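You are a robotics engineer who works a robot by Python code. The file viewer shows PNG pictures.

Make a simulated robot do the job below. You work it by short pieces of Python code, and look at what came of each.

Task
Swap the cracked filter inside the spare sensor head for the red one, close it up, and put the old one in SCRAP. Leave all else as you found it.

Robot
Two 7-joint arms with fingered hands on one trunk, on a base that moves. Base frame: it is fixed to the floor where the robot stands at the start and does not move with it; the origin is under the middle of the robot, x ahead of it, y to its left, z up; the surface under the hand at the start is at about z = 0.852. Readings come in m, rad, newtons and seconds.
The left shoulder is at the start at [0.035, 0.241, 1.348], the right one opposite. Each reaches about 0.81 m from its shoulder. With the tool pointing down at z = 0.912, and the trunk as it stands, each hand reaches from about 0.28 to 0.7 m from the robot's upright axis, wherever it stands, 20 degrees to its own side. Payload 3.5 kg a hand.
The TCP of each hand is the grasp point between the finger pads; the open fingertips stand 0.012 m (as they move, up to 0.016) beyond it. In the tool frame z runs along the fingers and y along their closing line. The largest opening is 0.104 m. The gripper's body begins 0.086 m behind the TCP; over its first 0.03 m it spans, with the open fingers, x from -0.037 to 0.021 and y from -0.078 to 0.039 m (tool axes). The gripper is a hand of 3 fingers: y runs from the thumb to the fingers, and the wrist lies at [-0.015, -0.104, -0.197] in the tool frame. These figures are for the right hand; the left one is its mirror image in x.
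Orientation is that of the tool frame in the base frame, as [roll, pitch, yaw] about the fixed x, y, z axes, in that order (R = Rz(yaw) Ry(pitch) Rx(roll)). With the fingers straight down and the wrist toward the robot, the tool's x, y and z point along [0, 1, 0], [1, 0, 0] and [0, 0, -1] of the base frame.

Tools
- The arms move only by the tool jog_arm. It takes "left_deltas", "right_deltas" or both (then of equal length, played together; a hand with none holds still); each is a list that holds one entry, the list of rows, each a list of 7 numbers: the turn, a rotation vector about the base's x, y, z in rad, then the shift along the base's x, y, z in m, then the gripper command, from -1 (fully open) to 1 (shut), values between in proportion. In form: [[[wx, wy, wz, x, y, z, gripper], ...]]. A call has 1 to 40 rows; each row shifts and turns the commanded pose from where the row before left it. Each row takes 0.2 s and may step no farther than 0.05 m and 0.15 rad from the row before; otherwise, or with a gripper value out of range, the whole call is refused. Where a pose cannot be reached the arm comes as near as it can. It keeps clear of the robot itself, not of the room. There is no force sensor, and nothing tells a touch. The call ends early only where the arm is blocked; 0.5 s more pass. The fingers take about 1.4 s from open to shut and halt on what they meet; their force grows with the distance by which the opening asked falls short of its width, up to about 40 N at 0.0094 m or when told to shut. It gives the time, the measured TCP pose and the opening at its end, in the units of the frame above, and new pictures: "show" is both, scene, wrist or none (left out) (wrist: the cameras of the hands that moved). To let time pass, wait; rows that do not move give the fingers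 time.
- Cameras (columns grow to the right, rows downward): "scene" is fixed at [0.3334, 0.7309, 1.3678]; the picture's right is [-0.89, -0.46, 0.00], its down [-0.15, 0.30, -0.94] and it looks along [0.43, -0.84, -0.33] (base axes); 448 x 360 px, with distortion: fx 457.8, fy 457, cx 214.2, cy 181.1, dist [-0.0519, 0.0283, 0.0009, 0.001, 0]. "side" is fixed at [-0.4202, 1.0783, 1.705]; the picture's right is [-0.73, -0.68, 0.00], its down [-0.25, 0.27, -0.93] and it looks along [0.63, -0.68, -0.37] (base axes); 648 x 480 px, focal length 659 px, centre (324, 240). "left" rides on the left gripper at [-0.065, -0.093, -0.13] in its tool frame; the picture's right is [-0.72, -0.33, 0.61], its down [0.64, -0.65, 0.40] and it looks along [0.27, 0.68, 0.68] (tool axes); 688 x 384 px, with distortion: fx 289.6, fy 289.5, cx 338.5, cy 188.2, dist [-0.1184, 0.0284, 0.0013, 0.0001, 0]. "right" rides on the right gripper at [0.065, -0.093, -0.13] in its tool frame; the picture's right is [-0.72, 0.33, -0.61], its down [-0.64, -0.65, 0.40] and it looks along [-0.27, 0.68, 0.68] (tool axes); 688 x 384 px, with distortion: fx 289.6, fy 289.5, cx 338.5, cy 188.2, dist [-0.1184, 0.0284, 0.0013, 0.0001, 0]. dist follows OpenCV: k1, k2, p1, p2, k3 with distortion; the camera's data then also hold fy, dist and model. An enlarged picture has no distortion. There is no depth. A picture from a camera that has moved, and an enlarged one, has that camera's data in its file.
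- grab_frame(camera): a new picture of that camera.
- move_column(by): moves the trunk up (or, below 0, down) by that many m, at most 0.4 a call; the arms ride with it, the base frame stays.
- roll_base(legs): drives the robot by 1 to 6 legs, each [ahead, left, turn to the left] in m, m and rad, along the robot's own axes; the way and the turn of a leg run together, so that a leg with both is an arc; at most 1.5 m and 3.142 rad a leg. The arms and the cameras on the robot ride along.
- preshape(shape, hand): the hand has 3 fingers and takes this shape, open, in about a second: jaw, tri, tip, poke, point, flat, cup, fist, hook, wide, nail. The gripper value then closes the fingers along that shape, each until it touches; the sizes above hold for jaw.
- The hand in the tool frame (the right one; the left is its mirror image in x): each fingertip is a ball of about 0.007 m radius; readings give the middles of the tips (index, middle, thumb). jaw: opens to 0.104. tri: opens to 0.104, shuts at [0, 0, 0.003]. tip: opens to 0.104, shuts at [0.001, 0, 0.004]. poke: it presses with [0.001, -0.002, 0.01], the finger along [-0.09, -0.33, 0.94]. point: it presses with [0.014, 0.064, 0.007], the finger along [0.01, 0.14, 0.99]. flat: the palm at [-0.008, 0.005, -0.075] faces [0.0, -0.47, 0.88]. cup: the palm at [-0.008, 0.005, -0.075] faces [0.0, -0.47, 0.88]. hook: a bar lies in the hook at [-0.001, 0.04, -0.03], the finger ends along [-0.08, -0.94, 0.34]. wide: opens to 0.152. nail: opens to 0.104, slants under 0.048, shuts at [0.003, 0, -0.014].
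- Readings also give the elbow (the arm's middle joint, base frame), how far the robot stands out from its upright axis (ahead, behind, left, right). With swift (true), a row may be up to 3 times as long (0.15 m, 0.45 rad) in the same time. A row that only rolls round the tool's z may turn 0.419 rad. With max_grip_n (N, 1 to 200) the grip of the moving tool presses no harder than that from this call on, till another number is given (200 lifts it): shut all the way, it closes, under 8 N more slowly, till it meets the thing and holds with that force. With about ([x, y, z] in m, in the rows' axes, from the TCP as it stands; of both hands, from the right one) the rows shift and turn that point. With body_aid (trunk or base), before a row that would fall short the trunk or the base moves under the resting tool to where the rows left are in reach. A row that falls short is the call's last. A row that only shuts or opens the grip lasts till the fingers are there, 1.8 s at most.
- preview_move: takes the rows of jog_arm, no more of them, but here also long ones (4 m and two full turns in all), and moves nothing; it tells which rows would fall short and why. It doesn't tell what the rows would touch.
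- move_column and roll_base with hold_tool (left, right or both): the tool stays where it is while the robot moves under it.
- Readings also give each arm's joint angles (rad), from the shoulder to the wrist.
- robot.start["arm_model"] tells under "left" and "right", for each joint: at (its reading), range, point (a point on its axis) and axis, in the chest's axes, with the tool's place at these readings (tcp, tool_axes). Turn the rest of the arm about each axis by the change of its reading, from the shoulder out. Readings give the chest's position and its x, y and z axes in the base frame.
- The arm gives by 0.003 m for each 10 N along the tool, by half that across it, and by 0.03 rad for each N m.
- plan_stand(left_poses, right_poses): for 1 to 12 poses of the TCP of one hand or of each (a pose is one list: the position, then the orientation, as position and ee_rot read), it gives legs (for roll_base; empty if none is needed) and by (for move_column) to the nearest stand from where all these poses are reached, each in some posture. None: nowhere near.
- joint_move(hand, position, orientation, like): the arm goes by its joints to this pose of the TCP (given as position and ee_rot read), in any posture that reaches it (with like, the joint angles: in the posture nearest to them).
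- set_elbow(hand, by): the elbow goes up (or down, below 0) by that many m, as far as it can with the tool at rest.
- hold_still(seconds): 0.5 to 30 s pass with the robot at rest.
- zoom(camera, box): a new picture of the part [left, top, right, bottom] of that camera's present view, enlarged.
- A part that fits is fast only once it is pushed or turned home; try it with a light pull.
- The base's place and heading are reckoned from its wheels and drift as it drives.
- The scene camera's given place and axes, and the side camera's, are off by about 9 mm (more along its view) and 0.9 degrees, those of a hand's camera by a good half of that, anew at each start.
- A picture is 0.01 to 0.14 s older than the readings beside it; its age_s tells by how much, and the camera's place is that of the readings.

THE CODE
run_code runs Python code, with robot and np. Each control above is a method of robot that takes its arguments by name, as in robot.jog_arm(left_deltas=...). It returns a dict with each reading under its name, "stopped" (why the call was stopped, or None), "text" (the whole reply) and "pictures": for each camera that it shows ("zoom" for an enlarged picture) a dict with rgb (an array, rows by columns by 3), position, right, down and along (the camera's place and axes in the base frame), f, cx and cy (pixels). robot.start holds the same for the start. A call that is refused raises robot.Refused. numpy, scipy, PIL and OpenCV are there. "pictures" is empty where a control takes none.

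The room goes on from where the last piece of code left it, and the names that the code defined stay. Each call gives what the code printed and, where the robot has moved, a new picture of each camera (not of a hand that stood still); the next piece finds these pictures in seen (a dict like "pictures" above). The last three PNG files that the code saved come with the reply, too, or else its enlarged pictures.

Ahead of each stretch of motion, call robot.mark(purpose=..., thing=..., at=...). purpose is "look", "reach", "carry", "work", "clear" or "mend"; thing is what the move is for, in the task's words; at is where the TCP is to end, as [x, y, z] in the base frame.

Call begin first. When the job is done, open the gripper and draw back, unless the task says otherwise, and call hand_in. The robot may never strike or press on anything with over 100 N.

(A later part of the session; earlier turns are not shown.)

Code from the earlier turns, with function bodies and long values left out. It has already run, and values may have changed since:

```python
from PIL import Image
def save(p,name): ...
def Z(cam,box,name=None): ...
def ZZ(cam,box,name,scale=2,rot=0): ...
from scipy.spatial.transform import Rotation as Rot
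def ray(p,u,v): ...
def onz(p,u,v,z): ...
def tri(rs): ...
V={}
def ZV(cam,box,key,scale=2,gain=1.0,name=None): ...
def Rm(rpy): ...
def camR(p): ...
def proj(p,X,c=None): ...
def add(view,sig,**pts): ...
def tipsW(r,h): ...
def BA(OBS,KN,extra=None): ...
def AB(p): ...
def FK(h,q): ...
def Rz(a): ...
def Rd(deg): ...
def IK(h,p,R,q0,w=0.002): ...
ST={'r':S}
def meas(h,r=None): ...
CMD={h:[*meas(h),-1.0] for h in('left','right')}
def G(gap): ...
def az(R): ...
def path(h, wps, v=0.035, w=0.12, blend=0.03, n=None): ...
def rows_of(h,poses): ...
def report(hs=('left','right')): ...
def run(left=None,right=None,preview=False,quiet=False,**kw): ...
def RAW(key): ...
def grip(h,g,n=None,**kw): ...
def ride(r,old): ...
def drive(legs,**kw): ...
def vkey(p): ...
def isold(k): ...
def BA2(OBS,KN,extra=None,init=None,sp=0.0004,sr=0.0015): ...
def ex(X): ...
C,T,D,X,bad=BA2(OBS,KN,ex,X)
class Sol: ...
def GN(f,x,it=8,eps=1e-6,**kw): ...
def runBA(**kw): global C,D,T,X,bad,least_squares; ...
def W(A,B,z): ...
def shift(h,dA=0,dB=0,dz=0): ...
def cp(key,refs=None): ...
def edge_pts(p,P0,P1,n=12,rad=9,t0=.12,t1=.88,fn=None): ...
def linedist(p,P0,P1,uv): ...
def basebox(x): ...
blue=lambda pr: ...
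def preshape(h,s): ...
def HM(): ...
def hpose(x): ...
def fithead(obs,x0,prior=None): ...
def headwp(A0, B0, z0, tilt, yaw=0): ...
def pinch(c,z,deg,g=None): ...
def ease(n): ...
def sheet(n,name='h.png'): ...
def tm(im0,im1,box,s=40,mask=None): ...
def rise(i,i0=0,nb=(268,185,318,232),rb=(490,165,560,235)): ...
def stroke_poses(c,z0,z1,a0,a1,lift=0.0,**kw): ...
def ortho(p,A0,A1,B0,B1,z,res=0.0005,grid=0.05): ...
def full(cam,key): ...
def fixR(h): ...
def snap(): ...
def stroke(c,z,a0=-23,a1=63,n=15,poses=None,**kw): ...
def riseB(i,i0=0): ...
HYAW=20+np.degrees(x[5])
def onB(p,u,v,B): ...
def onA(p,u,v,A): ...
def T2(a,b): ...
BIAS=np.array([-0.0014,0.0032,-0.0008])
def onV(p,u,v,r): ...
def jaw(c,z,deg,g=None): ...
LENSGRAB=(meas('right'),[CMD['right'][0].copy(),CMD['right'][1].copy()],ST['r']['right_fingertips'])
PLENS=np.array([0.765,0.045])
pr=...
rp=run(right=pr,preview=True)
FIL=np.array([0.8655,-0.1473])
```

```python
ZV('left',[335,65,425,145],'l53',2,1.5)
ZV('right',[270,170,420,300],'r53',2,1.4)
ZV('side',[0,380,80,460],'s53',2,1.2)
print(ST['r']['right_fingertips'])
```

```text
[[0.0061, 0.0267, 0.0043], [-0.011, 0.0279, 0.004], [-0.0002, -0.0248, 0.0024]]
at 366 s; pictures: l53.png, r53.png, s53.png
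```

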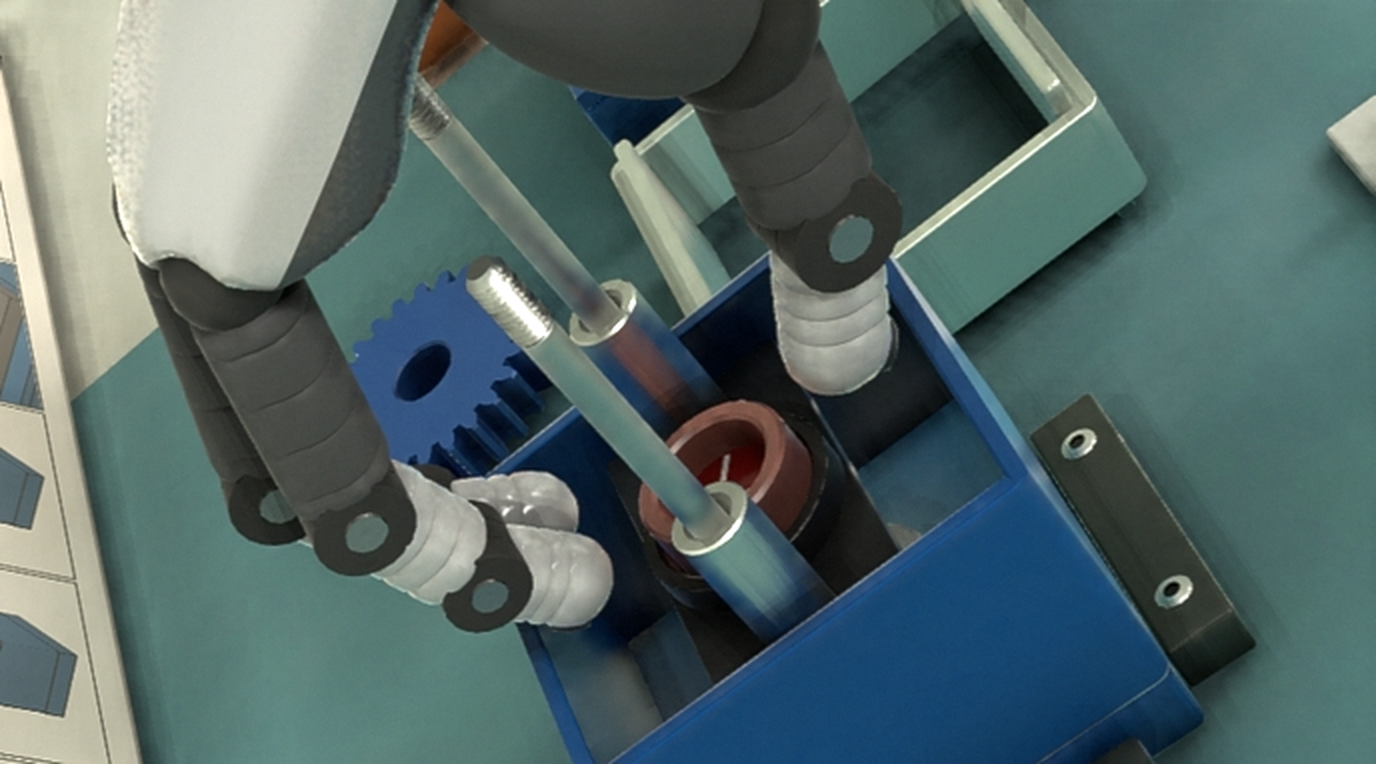

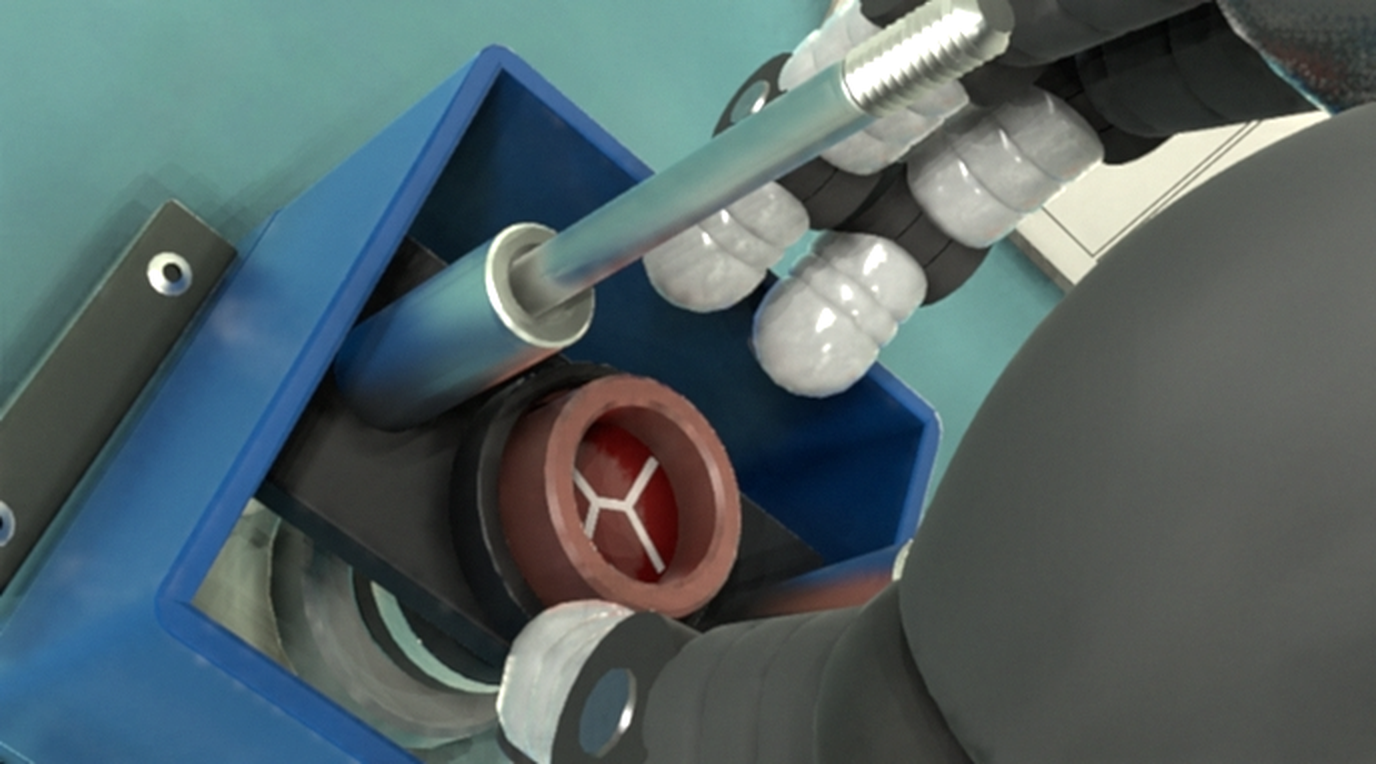

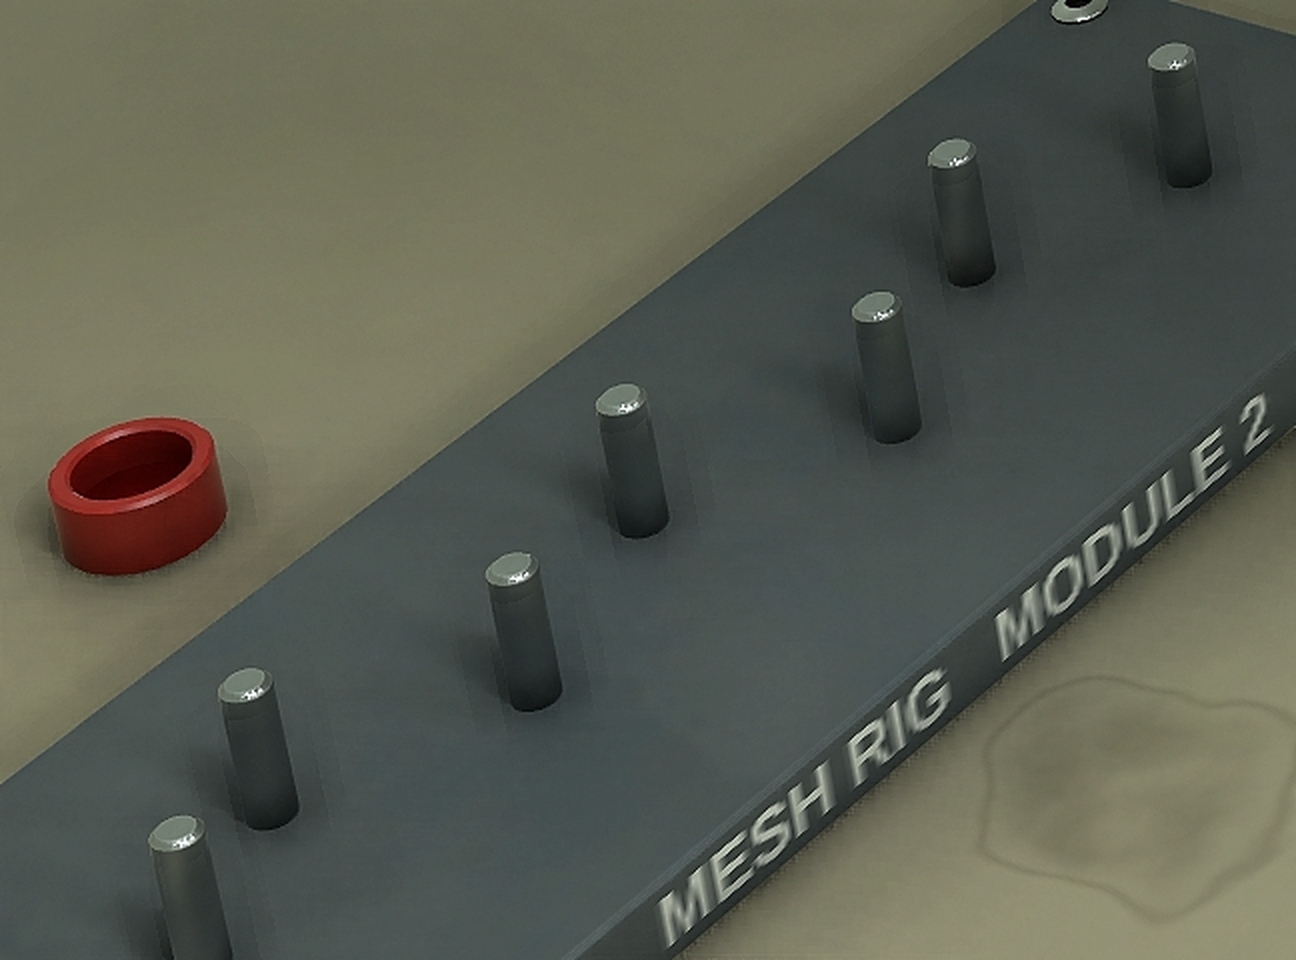

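```python
robot.mark(purpose='reach',thing='cracked filter',at=[float(x) for x in W(0.8655,-0.1457,0.928)])
r=run(right=path('right',[(shift('right',0,0,-0.0065),None,G(0.033))],v=0.004))
ZV('left',[335,65,425,145],'l54',2,1.5)
ZV('right',[270,170,420,300],'r54',2,1.4)
print(r['right_fingertips'])
```

```text
right pos [0.8621 0.1587 0.9276] room [ 0.8644 -0.1457  0.9276] az 20.5 err mm [-1.7  3.2 -1.2] mrad [-1.  0. -5.] gap 0.0339 q [ 0.45  0.42 -0.88  1.84  0.08 -1.37  0.93]
t 367.9 stopped None chest [0.418, 0.1182, 1.3477]
[[0.0065, 0.0246, 0.0045], [-0.0111, 0.0233, 0.0037], [-0.0001, -0.0245, 0.0031]]
at 368 s; pictures: scene, right, side, l54.png, r54.png
```

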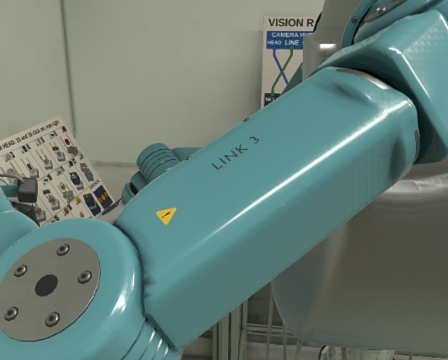

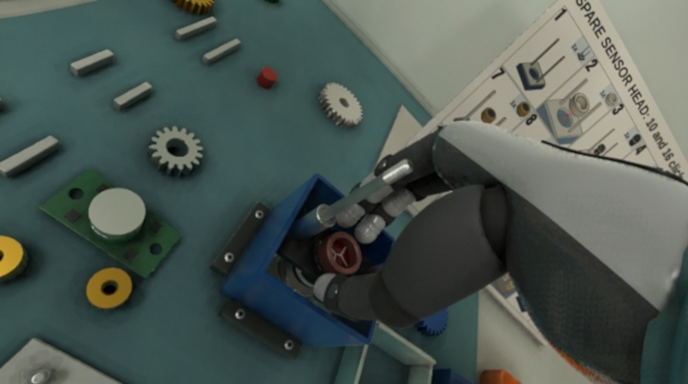

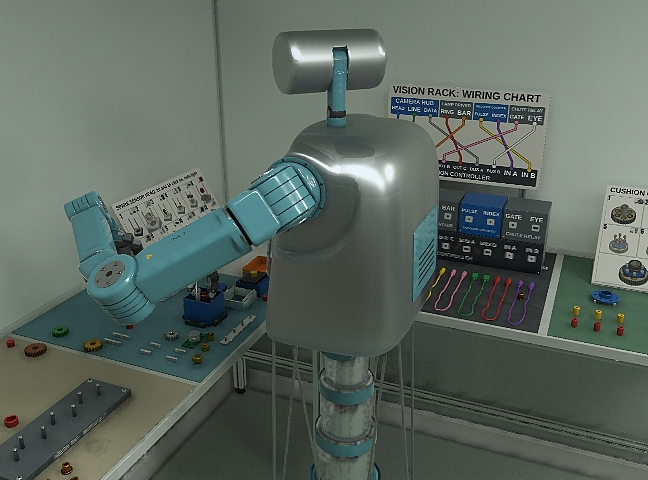

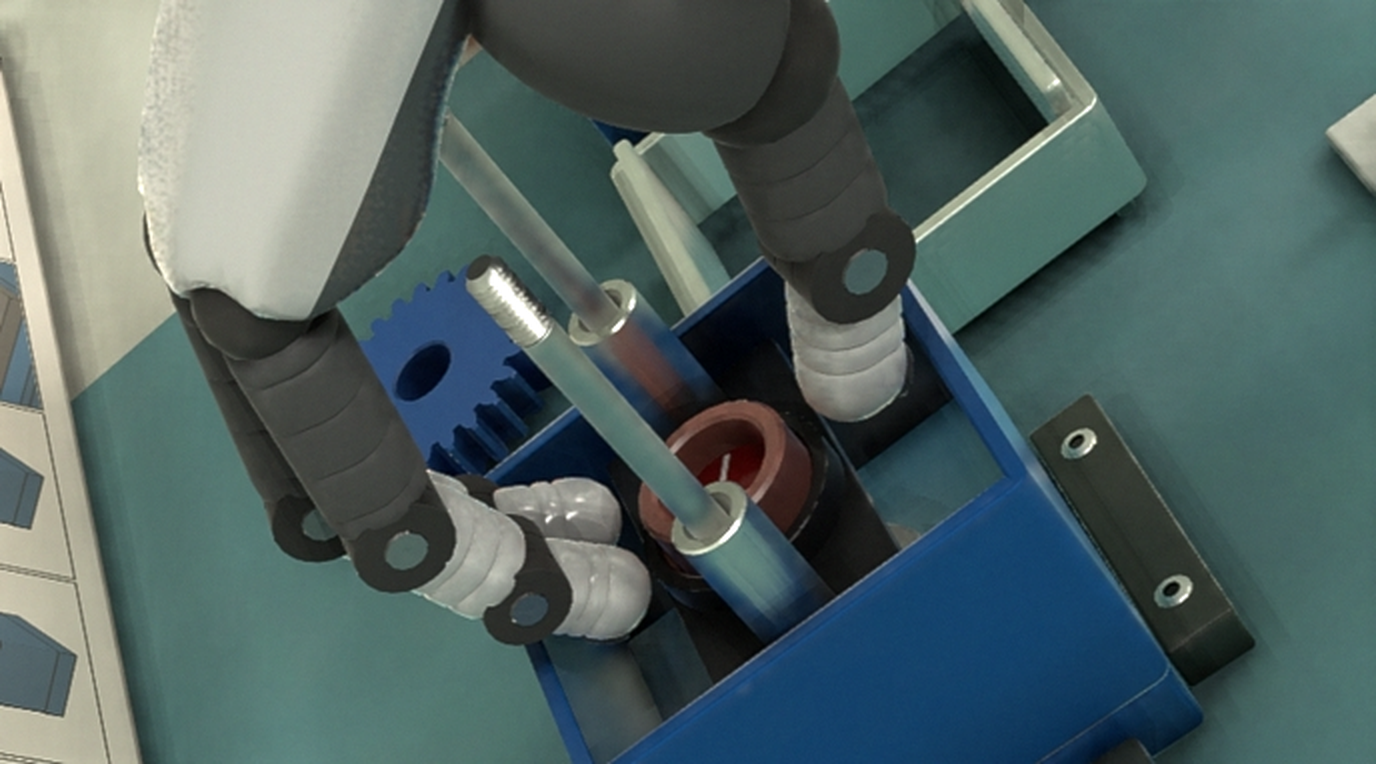

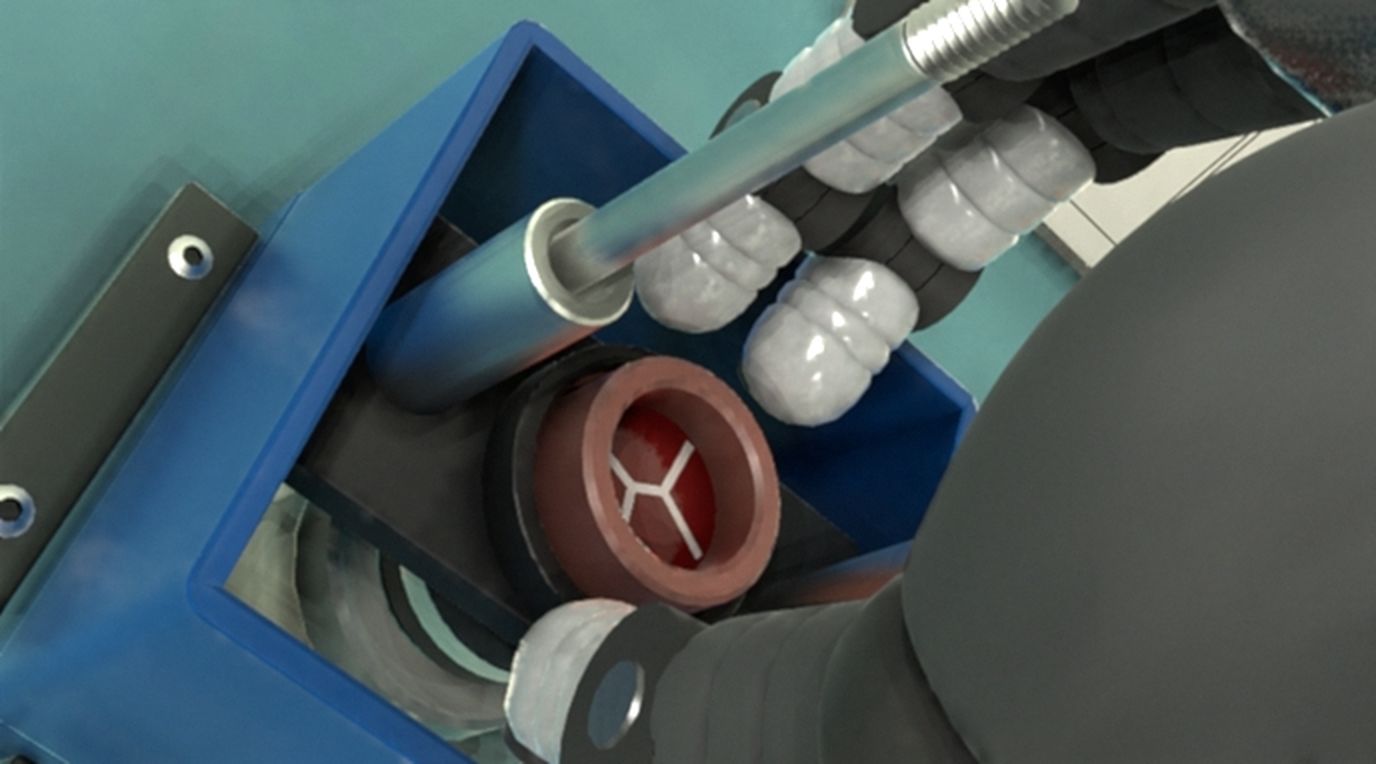

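```python
r=grip('right',1.0,6)
FILGRAB=(meas('right'),list(CMD['right']))
ZV('left',[335,65,425,145],'l55',2,1.5)
ZV('right',[270,170,420,300],'r55',2,1.4)
```

```text
right pos [0.8633 0.1583 0.9273] room [ 0.8654 -0.1465  0.9273] az 20.5 err mm [-0.5  2.8 -1.5] mrad [-1.  0. -5.] gap 0.0225 q [ 0.45  0.42 -0.88  1.84  0.08 -1.37  0.93]
t 369.2 stopped None chest [0.4181, 0.1182, 1.3477]
tips [[0.0059, 0.0176, 0.0039], [-0.0111, 0.0177, 0.0043], [-0.0006, -0.0191, 0.0022]]
at 369 s; pictures: scene, right, side, l55.png, r55.png
```

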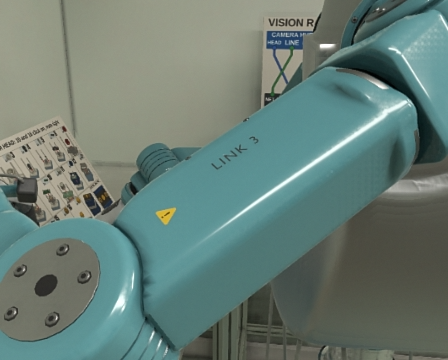

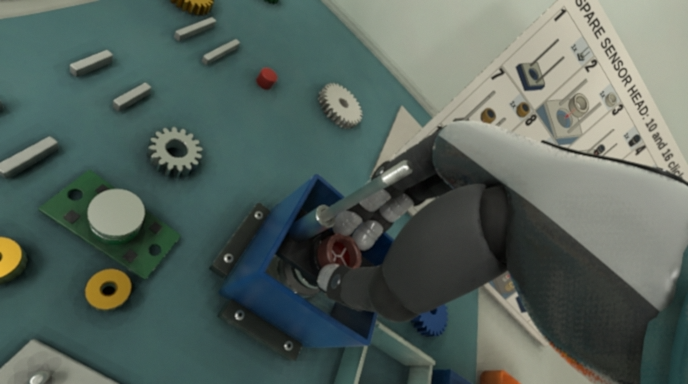

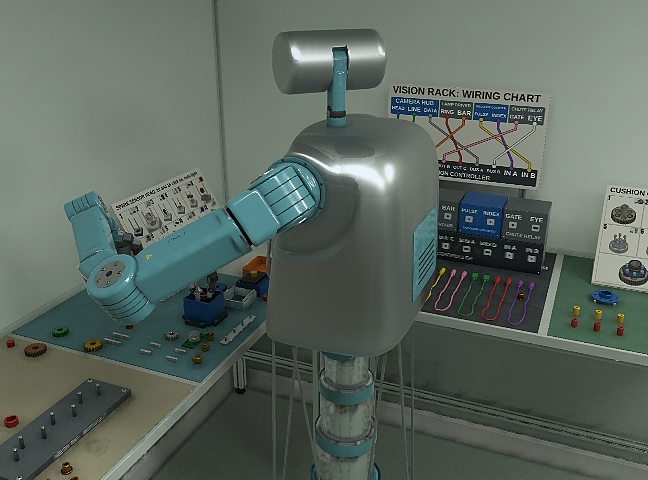

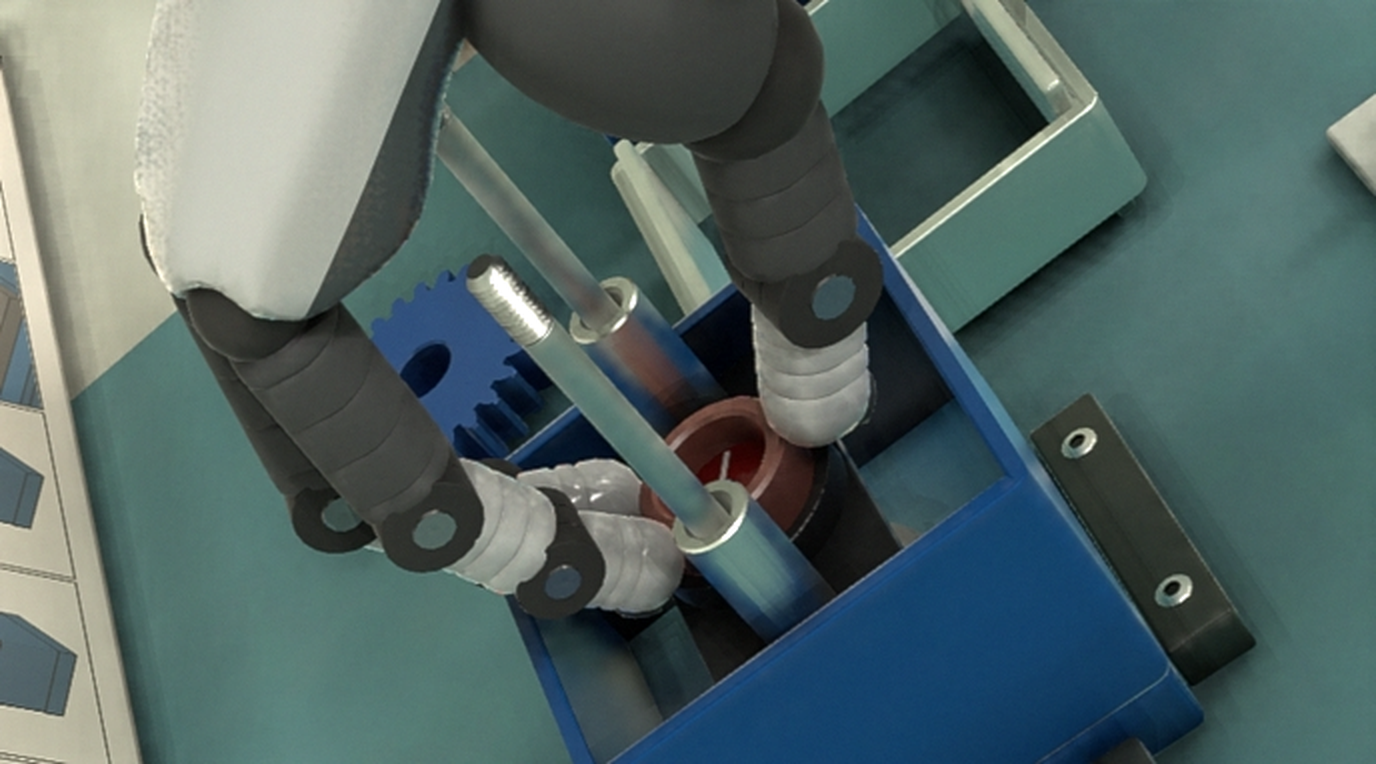

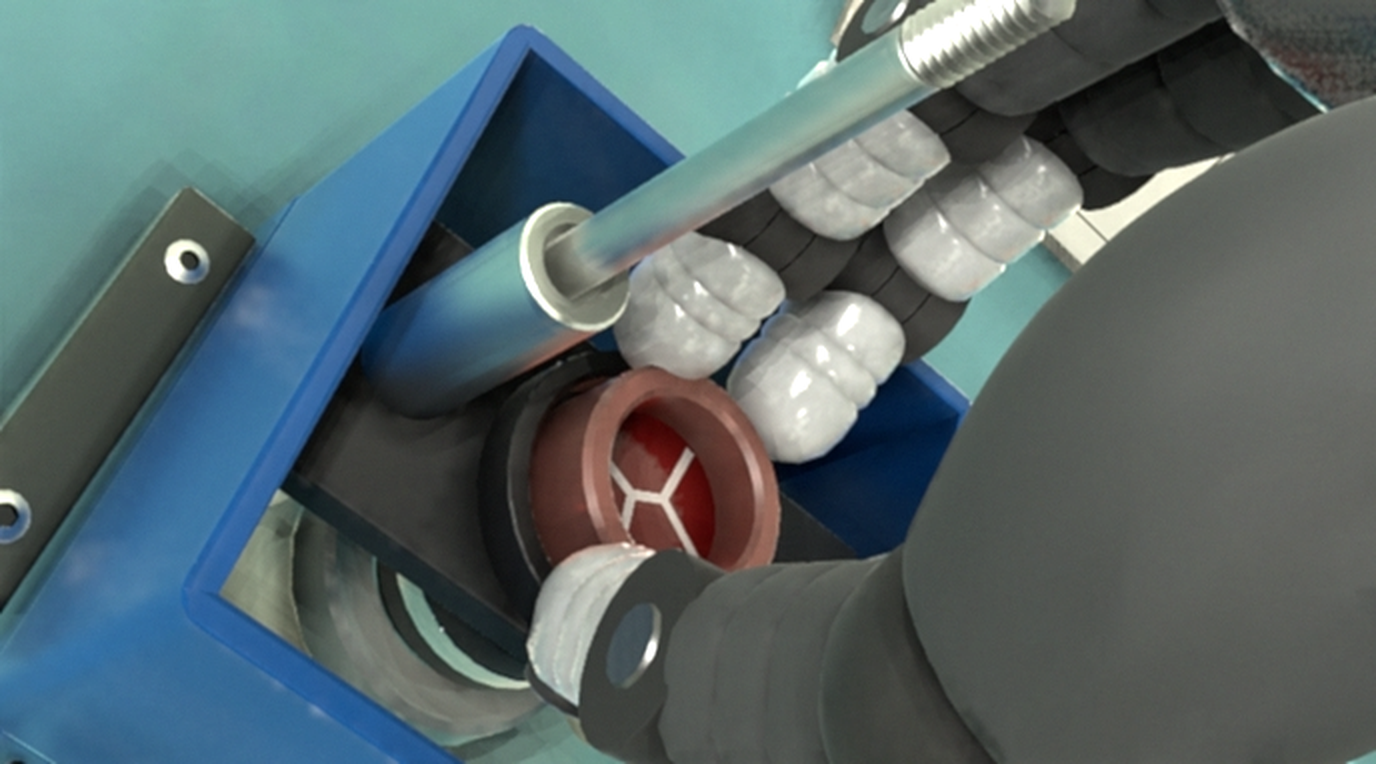

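```python
robot.mark(purpose='carry',thing='cracked filter',at=[float(x) for x in W(0.945,-0.372,0.865)])
r=run(right=path('right',[(shift('right',0,0,0.016),None,None)],v=0.004))
print(r['right_fingertips'])
ZV('left',[335,65,425,145],'l56',2,1.5)
ZV('right',[270,170,420,300],'r56',2,1.4)
```

```text
right pos [0.8628 0.159  0.9442] room [ 0.8651 -0.1457  0.9442] az 20.5 err mm [-1.   3.5 -0.6] mrad [-1.  0. -5.] gap 0.0035 q [ 0.47  0.42 -0.87  1.89  0.1  -1.42  0.92]
t 370.9 stopped None chest [0.418, 0.1182, 1.3477]
[[0.0063, 0.0072, 0.0053], [-0.0113, 0.0099, 0.0033], [-0.0001, -0.0118, 0.0032]]
at 371 s; pictures: scene, right, side, l56.png, r56.png
```

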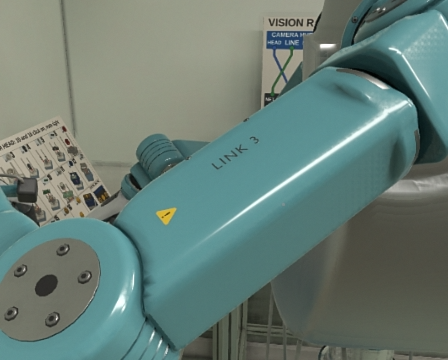

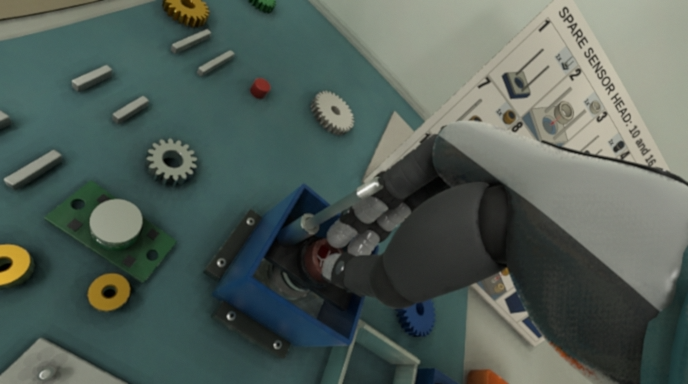

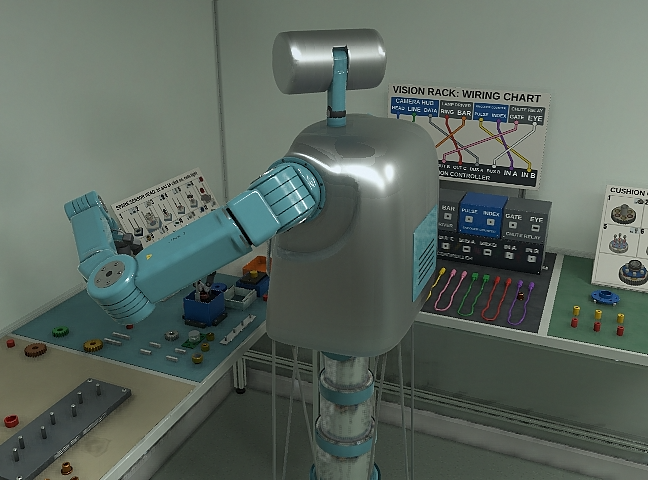

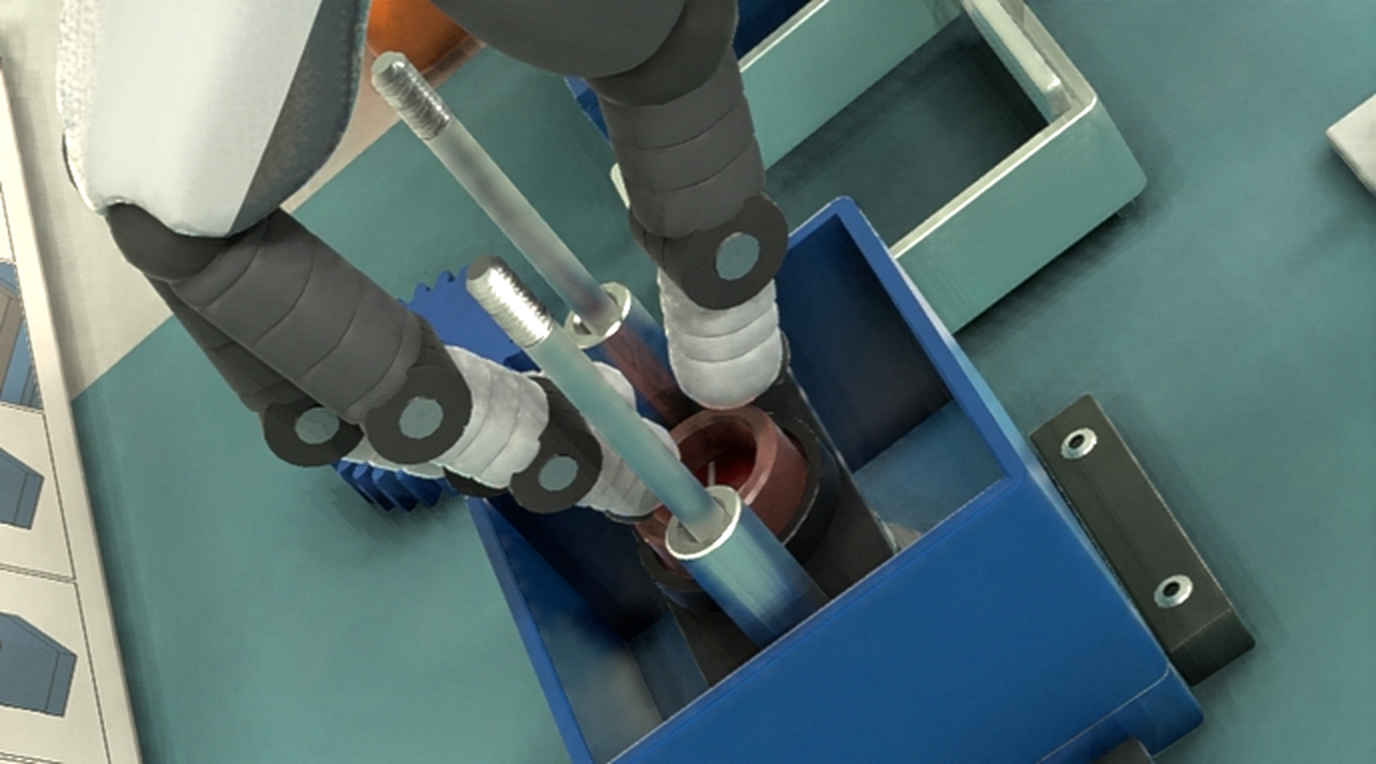

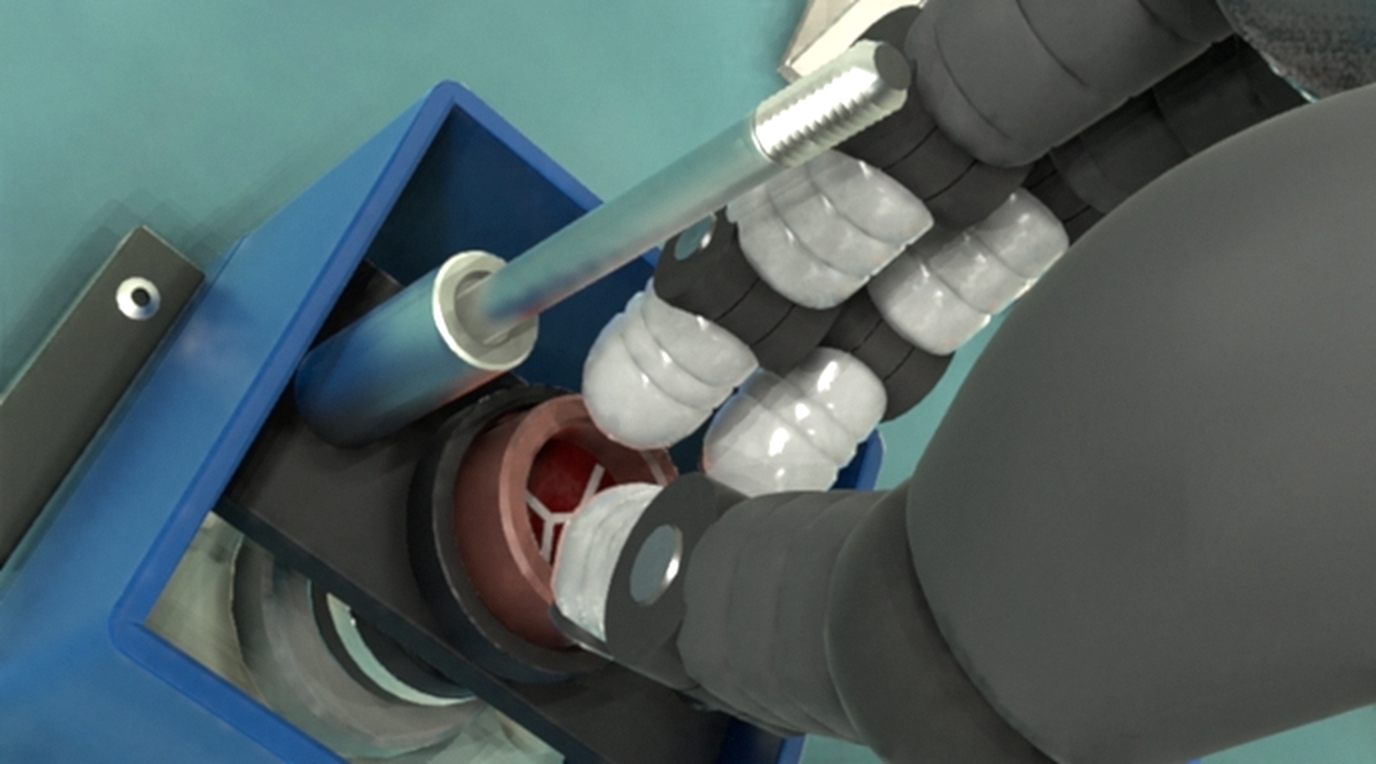

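```python
pR=cp('r54'); pL=cp('l54')
th=np.linspace(0,2*np.pi,361)
def circ(c,r,z): return np.array([W(c[0]+r*np.cos(t),c[1]+r*np.sin(t),z) for t in th])
def overlay(key,curves,pts=None,name='ov.png',p=None,crop=None,sc=1):
    p=p or cp(key); im=Image.fromarray(np.asarray(V[key]['rgb'])).convert('RGB')
    if crop: im=im.crop(crop).resize(((crop[2]-crop[0])*sc,(crop[3]-crop[1])*sc),Image.LANCZOS)
    o=np.array(crop[:2]) if crop else np.zeros(2)
    d=ImageDraw.Draw(im)
    for c,col in curves:
        uv=(np.atleast_2d(proj(p,c))-o)*sc
        for u,v in uv[::3]: d.ellipse([u-1,v-1,u+1,v+1],fill=col)
    im.save(name); return im
from PIL import ImageDraw
def balls(key,pose,tips):
    p=cp(key); out=[]
    for t in tips:
        c=pose[0]+pose[1]@np.array(t); d=c-p['position']; d/=np.linalg.norm(d); e1=np.cross(d,[0,0,1]);e1/=np.linalg.norm(e1);e2=np.cross(d,e1)
        out.append((np.array([c+0.007*(e1*np.cos(a)+e2*np.sin(a)) for a in th]),'cyan'))
    return out
tips55=[[0.0059, 0.0176, 0.0039], [-0.0111, 0.0177, 0.0043], [-0.0006, -0.0191, 0.0022]]
cv=[(circ((0.8655,-0.1473),0.01375,0.9255),'yellow'),(circ((0.8655,-0.1473),0.0175,0.9167),'lime')]
overlay('r55',cv+balls('r55',FILGRAB[0],tips55),name='ovr.png',crop=(440,200,960,720),sc=2)
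overlay('l55',cv+balls('l55',FILGRAB[0],tips55),name='ovl.png',crop=(500,280,940,660),sc=2)
```

```text
at 371 s; pictures: ovr.png, ovl.png
```

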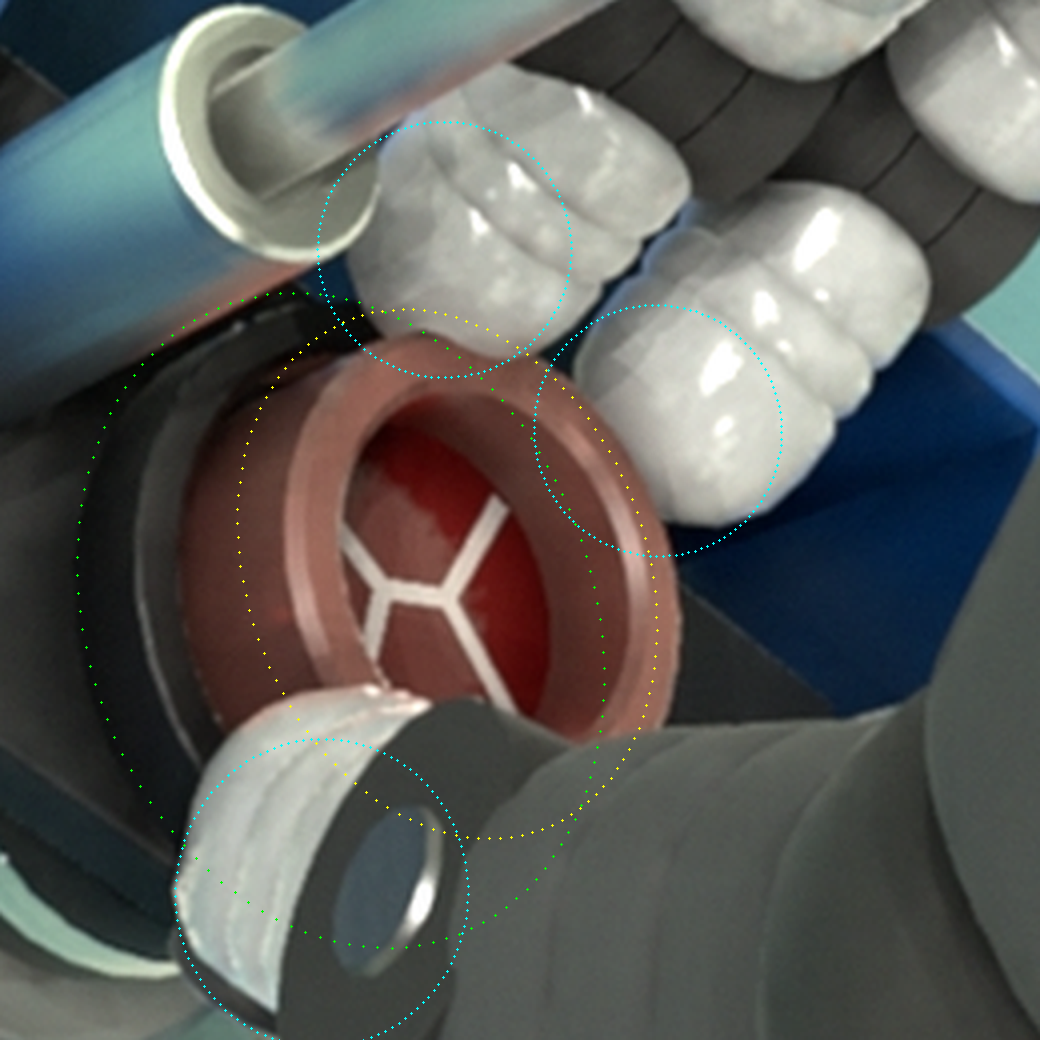

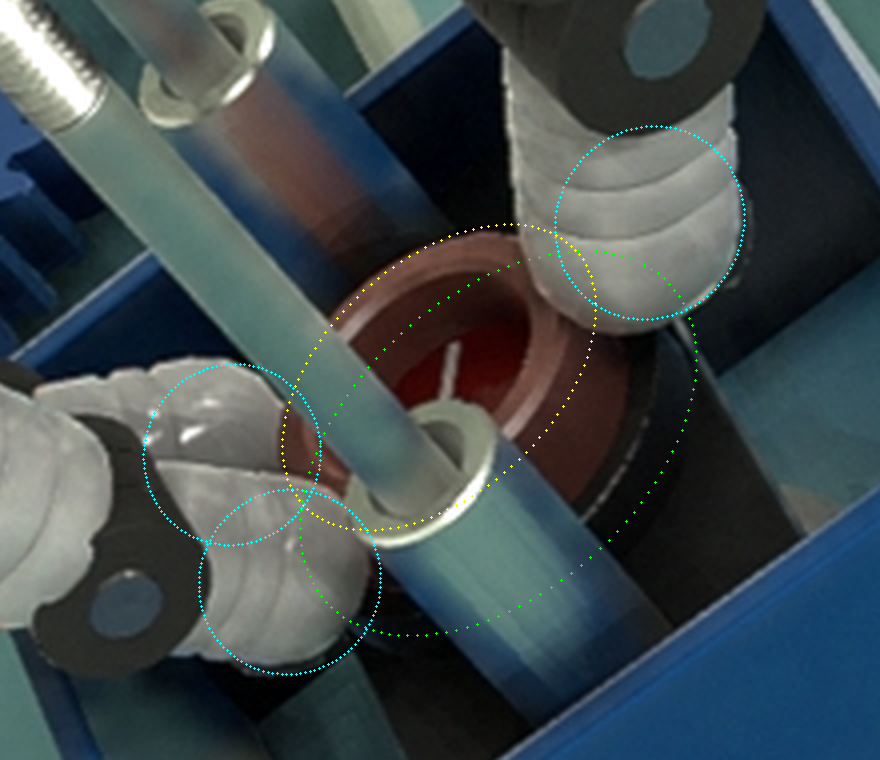

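```python
for n in ['nL1','nL2','nF1','nF2','nB1','nB2','nR1','nR2']:
    print(n,AB(X[n]),proj(cp('r54'),X[n]).round(0),proj(cp('l54'),X[n]).round(0))
Image.fromarray(V['r54']['rgb']).crop((460,320,820,660)).resize((1080,1020),Image.LANCZOS).save('a.png')
Image.fromarray(V['l54']['rgb']).crop((610,370,850,610)).resize((960,960),Image.LANCZOS).save('b.png')
```

```text
nL1 [ 0.8873 -0.1022  0.8648] [189. 261.] [877. 935.]
nL2 [ 0.8473 -0.1023  0.8647] [  7. 513.] [1095.  795.]
nF1 [ 0.8214 -0.1685  0.8648] [ 352. 1034.] [1082.  443.]
nF2 [ 0.8214 -0.1284  0.8647] [ 65. 851.] [1177.  592.]
nB1 [ 0.9133 -0.1684  0.8647] [625. 407.] [636. 757.]
nB2 [ 0.9134 -0.1285  0.8647] [425. 244.] [698. 911.]
nR1 [ 0.8873 -0.1942  0.8648] [693. 652.] [714. 583.]
nR2 [ 0.8474 -0.1943  0.8648] [597. 925.] [899. 448.]
at 371 s; pictures: a.png, b.png
```

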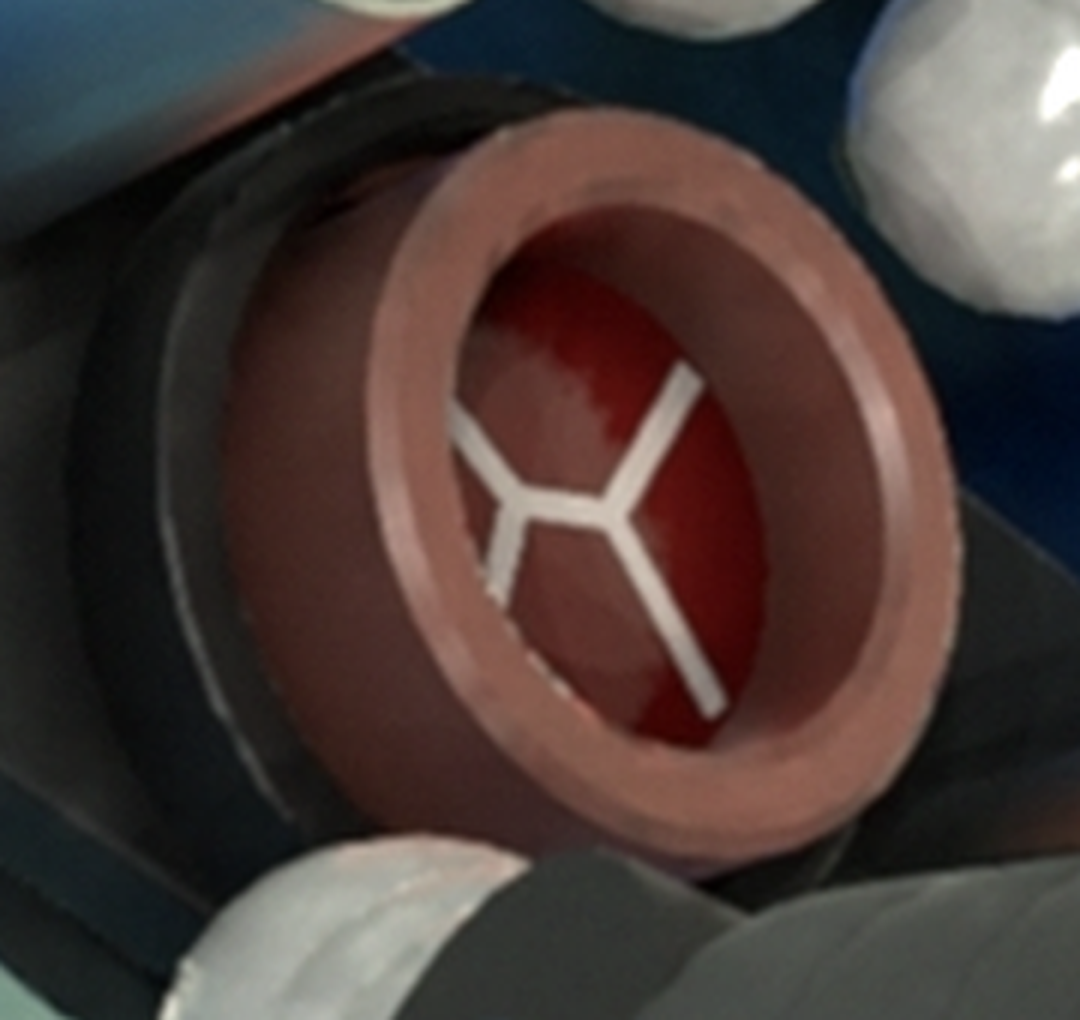

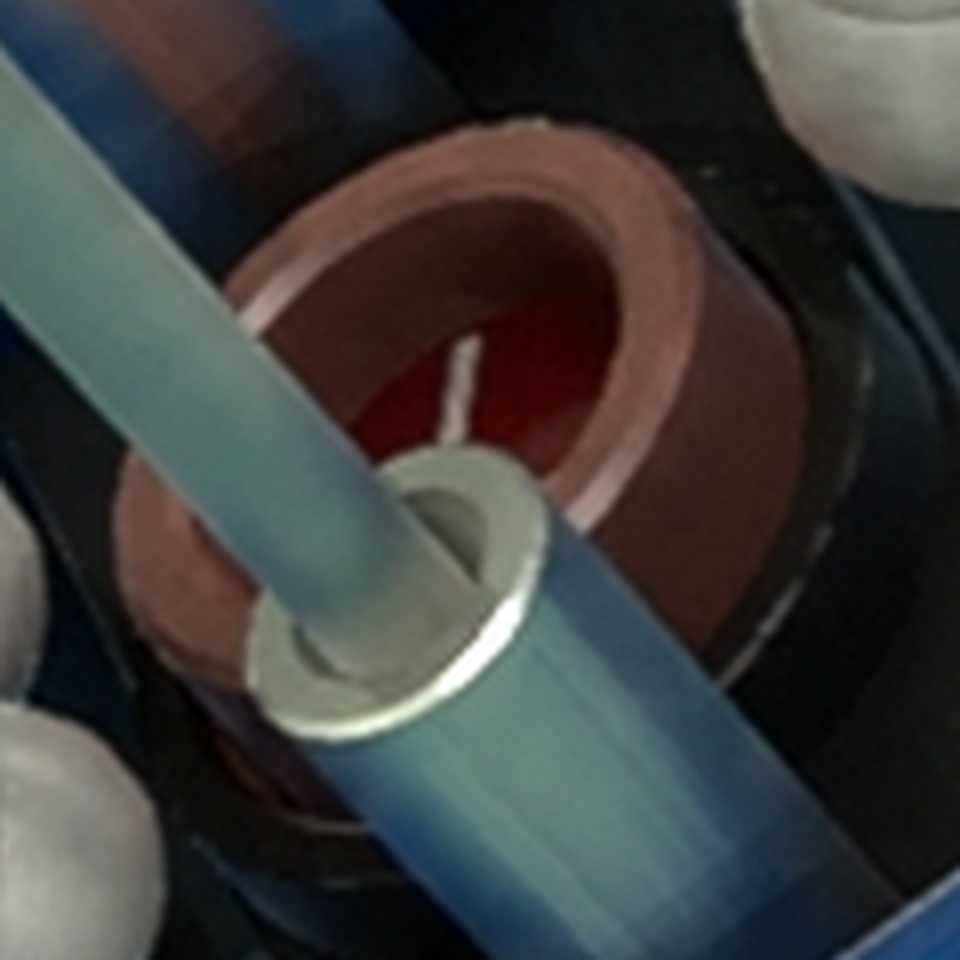

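```python
def cdist(p,uv,c,r,z):
    # signed distance (px) of picture points from the projected circle
    out=[]
    for u,v in uv:
        q=AB(onz(p,u,v,z)); d=q[:2]-c; n=d/np.linalg.norm(d); P=W(*(c+r*n),z); Pt=W(*(c+r*n+1e-4*np.array([-n[1],n[0]])),z)
        a,b=proj(p,P),proj(p,Pt); t=(b-a)/np.linalg.norm(b-a); out.append(np.cross(t,np.array([u,v])-a))
    return np.array(out)
pR=cp('r54',{'nL1':(188,256),'nL2':(9,509)}); pL=cp('l54',{'nF1':(1078,442),'nF2':(1173,591)})
fa=lambda L:[(460+u/3,320+v/3) for u,v in L]; fb=lambda L:[(610+u/4,370+v/4) for u,v in L]
oR=fa([(368,400),(400,250),(480,145),(600,108),(750,160),(880,305),(957,500),(945,690),(860,815),(720,865),(560,810),(440,670),(380,520)])
oL=fb([(115,530),(130,450),(230,290),(350,180),(520,121),(630,145),(700,250),(680,390),(600,515),(150,640)])
sR=fa([(158,440),(180,280),(280,130),(450,72),(175,590),(230,730),(290,820)])
sL=fb([(870,370),(825,540),(740,670),(330,890),(220,850)])
def fit(uR,uL,x0):
    s=GN(lambda x:np.r_[cdist(pR,uR,x[:2],x[2],x[3]),cdist(pL,uL,x[:2],x[2],x[3])],x0); print(s.x.round(4),np.abs(s.fun).max().round(1)); return s.x
fit(oR,oL,[0.8655,-0.1473,0.013,0.925]); fit(sR,sL,[0.8655,-0.1473,0.017,0.917])
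print('rod A top',T2((1045,-5),(485,268)))
print(FILGRAB[0], LENSGRAB)
```

```text
r54 refit [-0.0008  0.     -0.     -0.      0.0003 -0.0001] 0.7
l54 refit [-0.0003  0.0008  0.0003  0.0002  0.0001 -0.    ] 0.5
[ 0.8671 -0.1498  0.0133  0.9236] 5.3
[ 0.8672 -0.1488  0.0163  0.9167] 3.1
rod A top (array([ 0.8663, -0.1219,  0.997 ]), np.float64(0.07))
(array([0.8633, 0.1583, 0.9273]), array([[-0.3497,  0.9369, -0.0002],
       [ 0.9369,  0.3497, -0.0011],
       [-0.001 , -0.0006, -1.    ]])) ((array([0.8634, 0.1588, 0.9363]), array([[-0.3525,  0.9358,  0.0018],
       [ 0.9358,  0.3525, -0.0004],
       [-0.001 ,  0.0016, -1.    ]])), [array([0.8649, 0.1554, 0.9373]), array([[-0.3547,  0.935 ,  0.    ],
       [ 0.935 ,  0.3547,  0.    ],
       [ 0.    ,  0.    , -1.    ]])], [[0.0065, 0.0163, 0.0045], [-0.0127, 0.0158, 0.0041], [-0.0002, -0.0181, 0.0034]])
at 371 s; pictures: none, as the robot has not moved
```

```python
def tilt(deg_az,fw=0,sd=0):
    # fw>0: thumb side lower
    R=Rd(deg_az); return Rot.from_rotvec(-np.radians(fw)*R[:,0]+np.radians(sd)*R[:,1]).as_matrix()@R
RF=tilt(20.8,3.0); print((RF@np.array([0,-0.019,0.0022]))[2],(RF@np.array([0,0.0177,0.0041]))[2])
CF=np.array([-0.0026,0.0002,0.0032])
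def circle3(t):
    t=np.array(t); A=2*(t[1:,:2]-t[0,:2]); b=(t[1:,:2]**2).sum(1)-(t[0,:2]**2).sum(); c=np.linalg.solve(A,b); return c.round(4),np.linalg.norm(t[0,:2]-c).round(4)
def tipsW(h):
    p,R=meas(h); return np.array([AB(p+R@np.array(t)) for t in ST['r'][h+'_fingertips']]).round(4)
pg=W(0.8662,-0.1484,0.9235)-RF@CF-BIAS
robot.mark(purpose='mend',thing='cracked filter',at=[float(x) for x in pg])
r=run(right=path('right',[(pg+[0,0,0.015],RF,G(0.034)),(pg+[0,0,0.013],None,None),(pg,None,None)],v=[0.01,0.002,0.005]))
print(tipsW('right'))
r=grip('right',1.0,2.5); print(tipsW('right'),circle3(tipsW('right')))
ZV('left',[335,65,425,145],'l57',2,1.5)
ZV('right',[270,170,420,300],'r57',2,1.4)
```

```text
-0.0031913681450759955 -0.003168034666993647
right pos [0.8638 0.1586 0.926 ] room [ 0.866  -0.1464  0.926 ] az 20.5 err mm [-1.1  2.7 -1.5] mrad [-0. -2. -5.] gap 0.0323 q [ 0.43  0.43 -0.89  1.86  0.01 -1.33  0.95]
t 372.9 stopped None chest [0.4179, 0.1181, 1.3477]
[[ 0.8898 -0.1407  0.9227]
 [ 0.8904 -0.1572  0.9224]
 [ 0.8421 -0.1469  0.9215]]
right pos [0.8637 0.1587 0.9265] room [ 0.8659 -0.1463  0.9265] az 20.5 err mm [-1.2  2.8 -1. ] mrad [-0. -2. -5.] gap 0.0198 q [ 0.43  0.43 -0.89  1.86  0.01 -1.33  0.95]
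t 374.0 stopped None chest [0.4178, 0.1181, 1.3478]
tips [[0.0056, 0.0181, 0.0034], [-0.0115, 0.018, 0.0041], [0.0009, -0.0173, 0.0034]]
[[ 0.8841 -0.1405  0.9241]
 [ 0.8842 -0.1576  0.9234]
 [ 0.8488 -0.1455  0.9222]] (array([ 0.8673, -0.1491]), np.float64(0.0189))
at 374 s; pictures: scene, right, side, l57.png, r57.png
```

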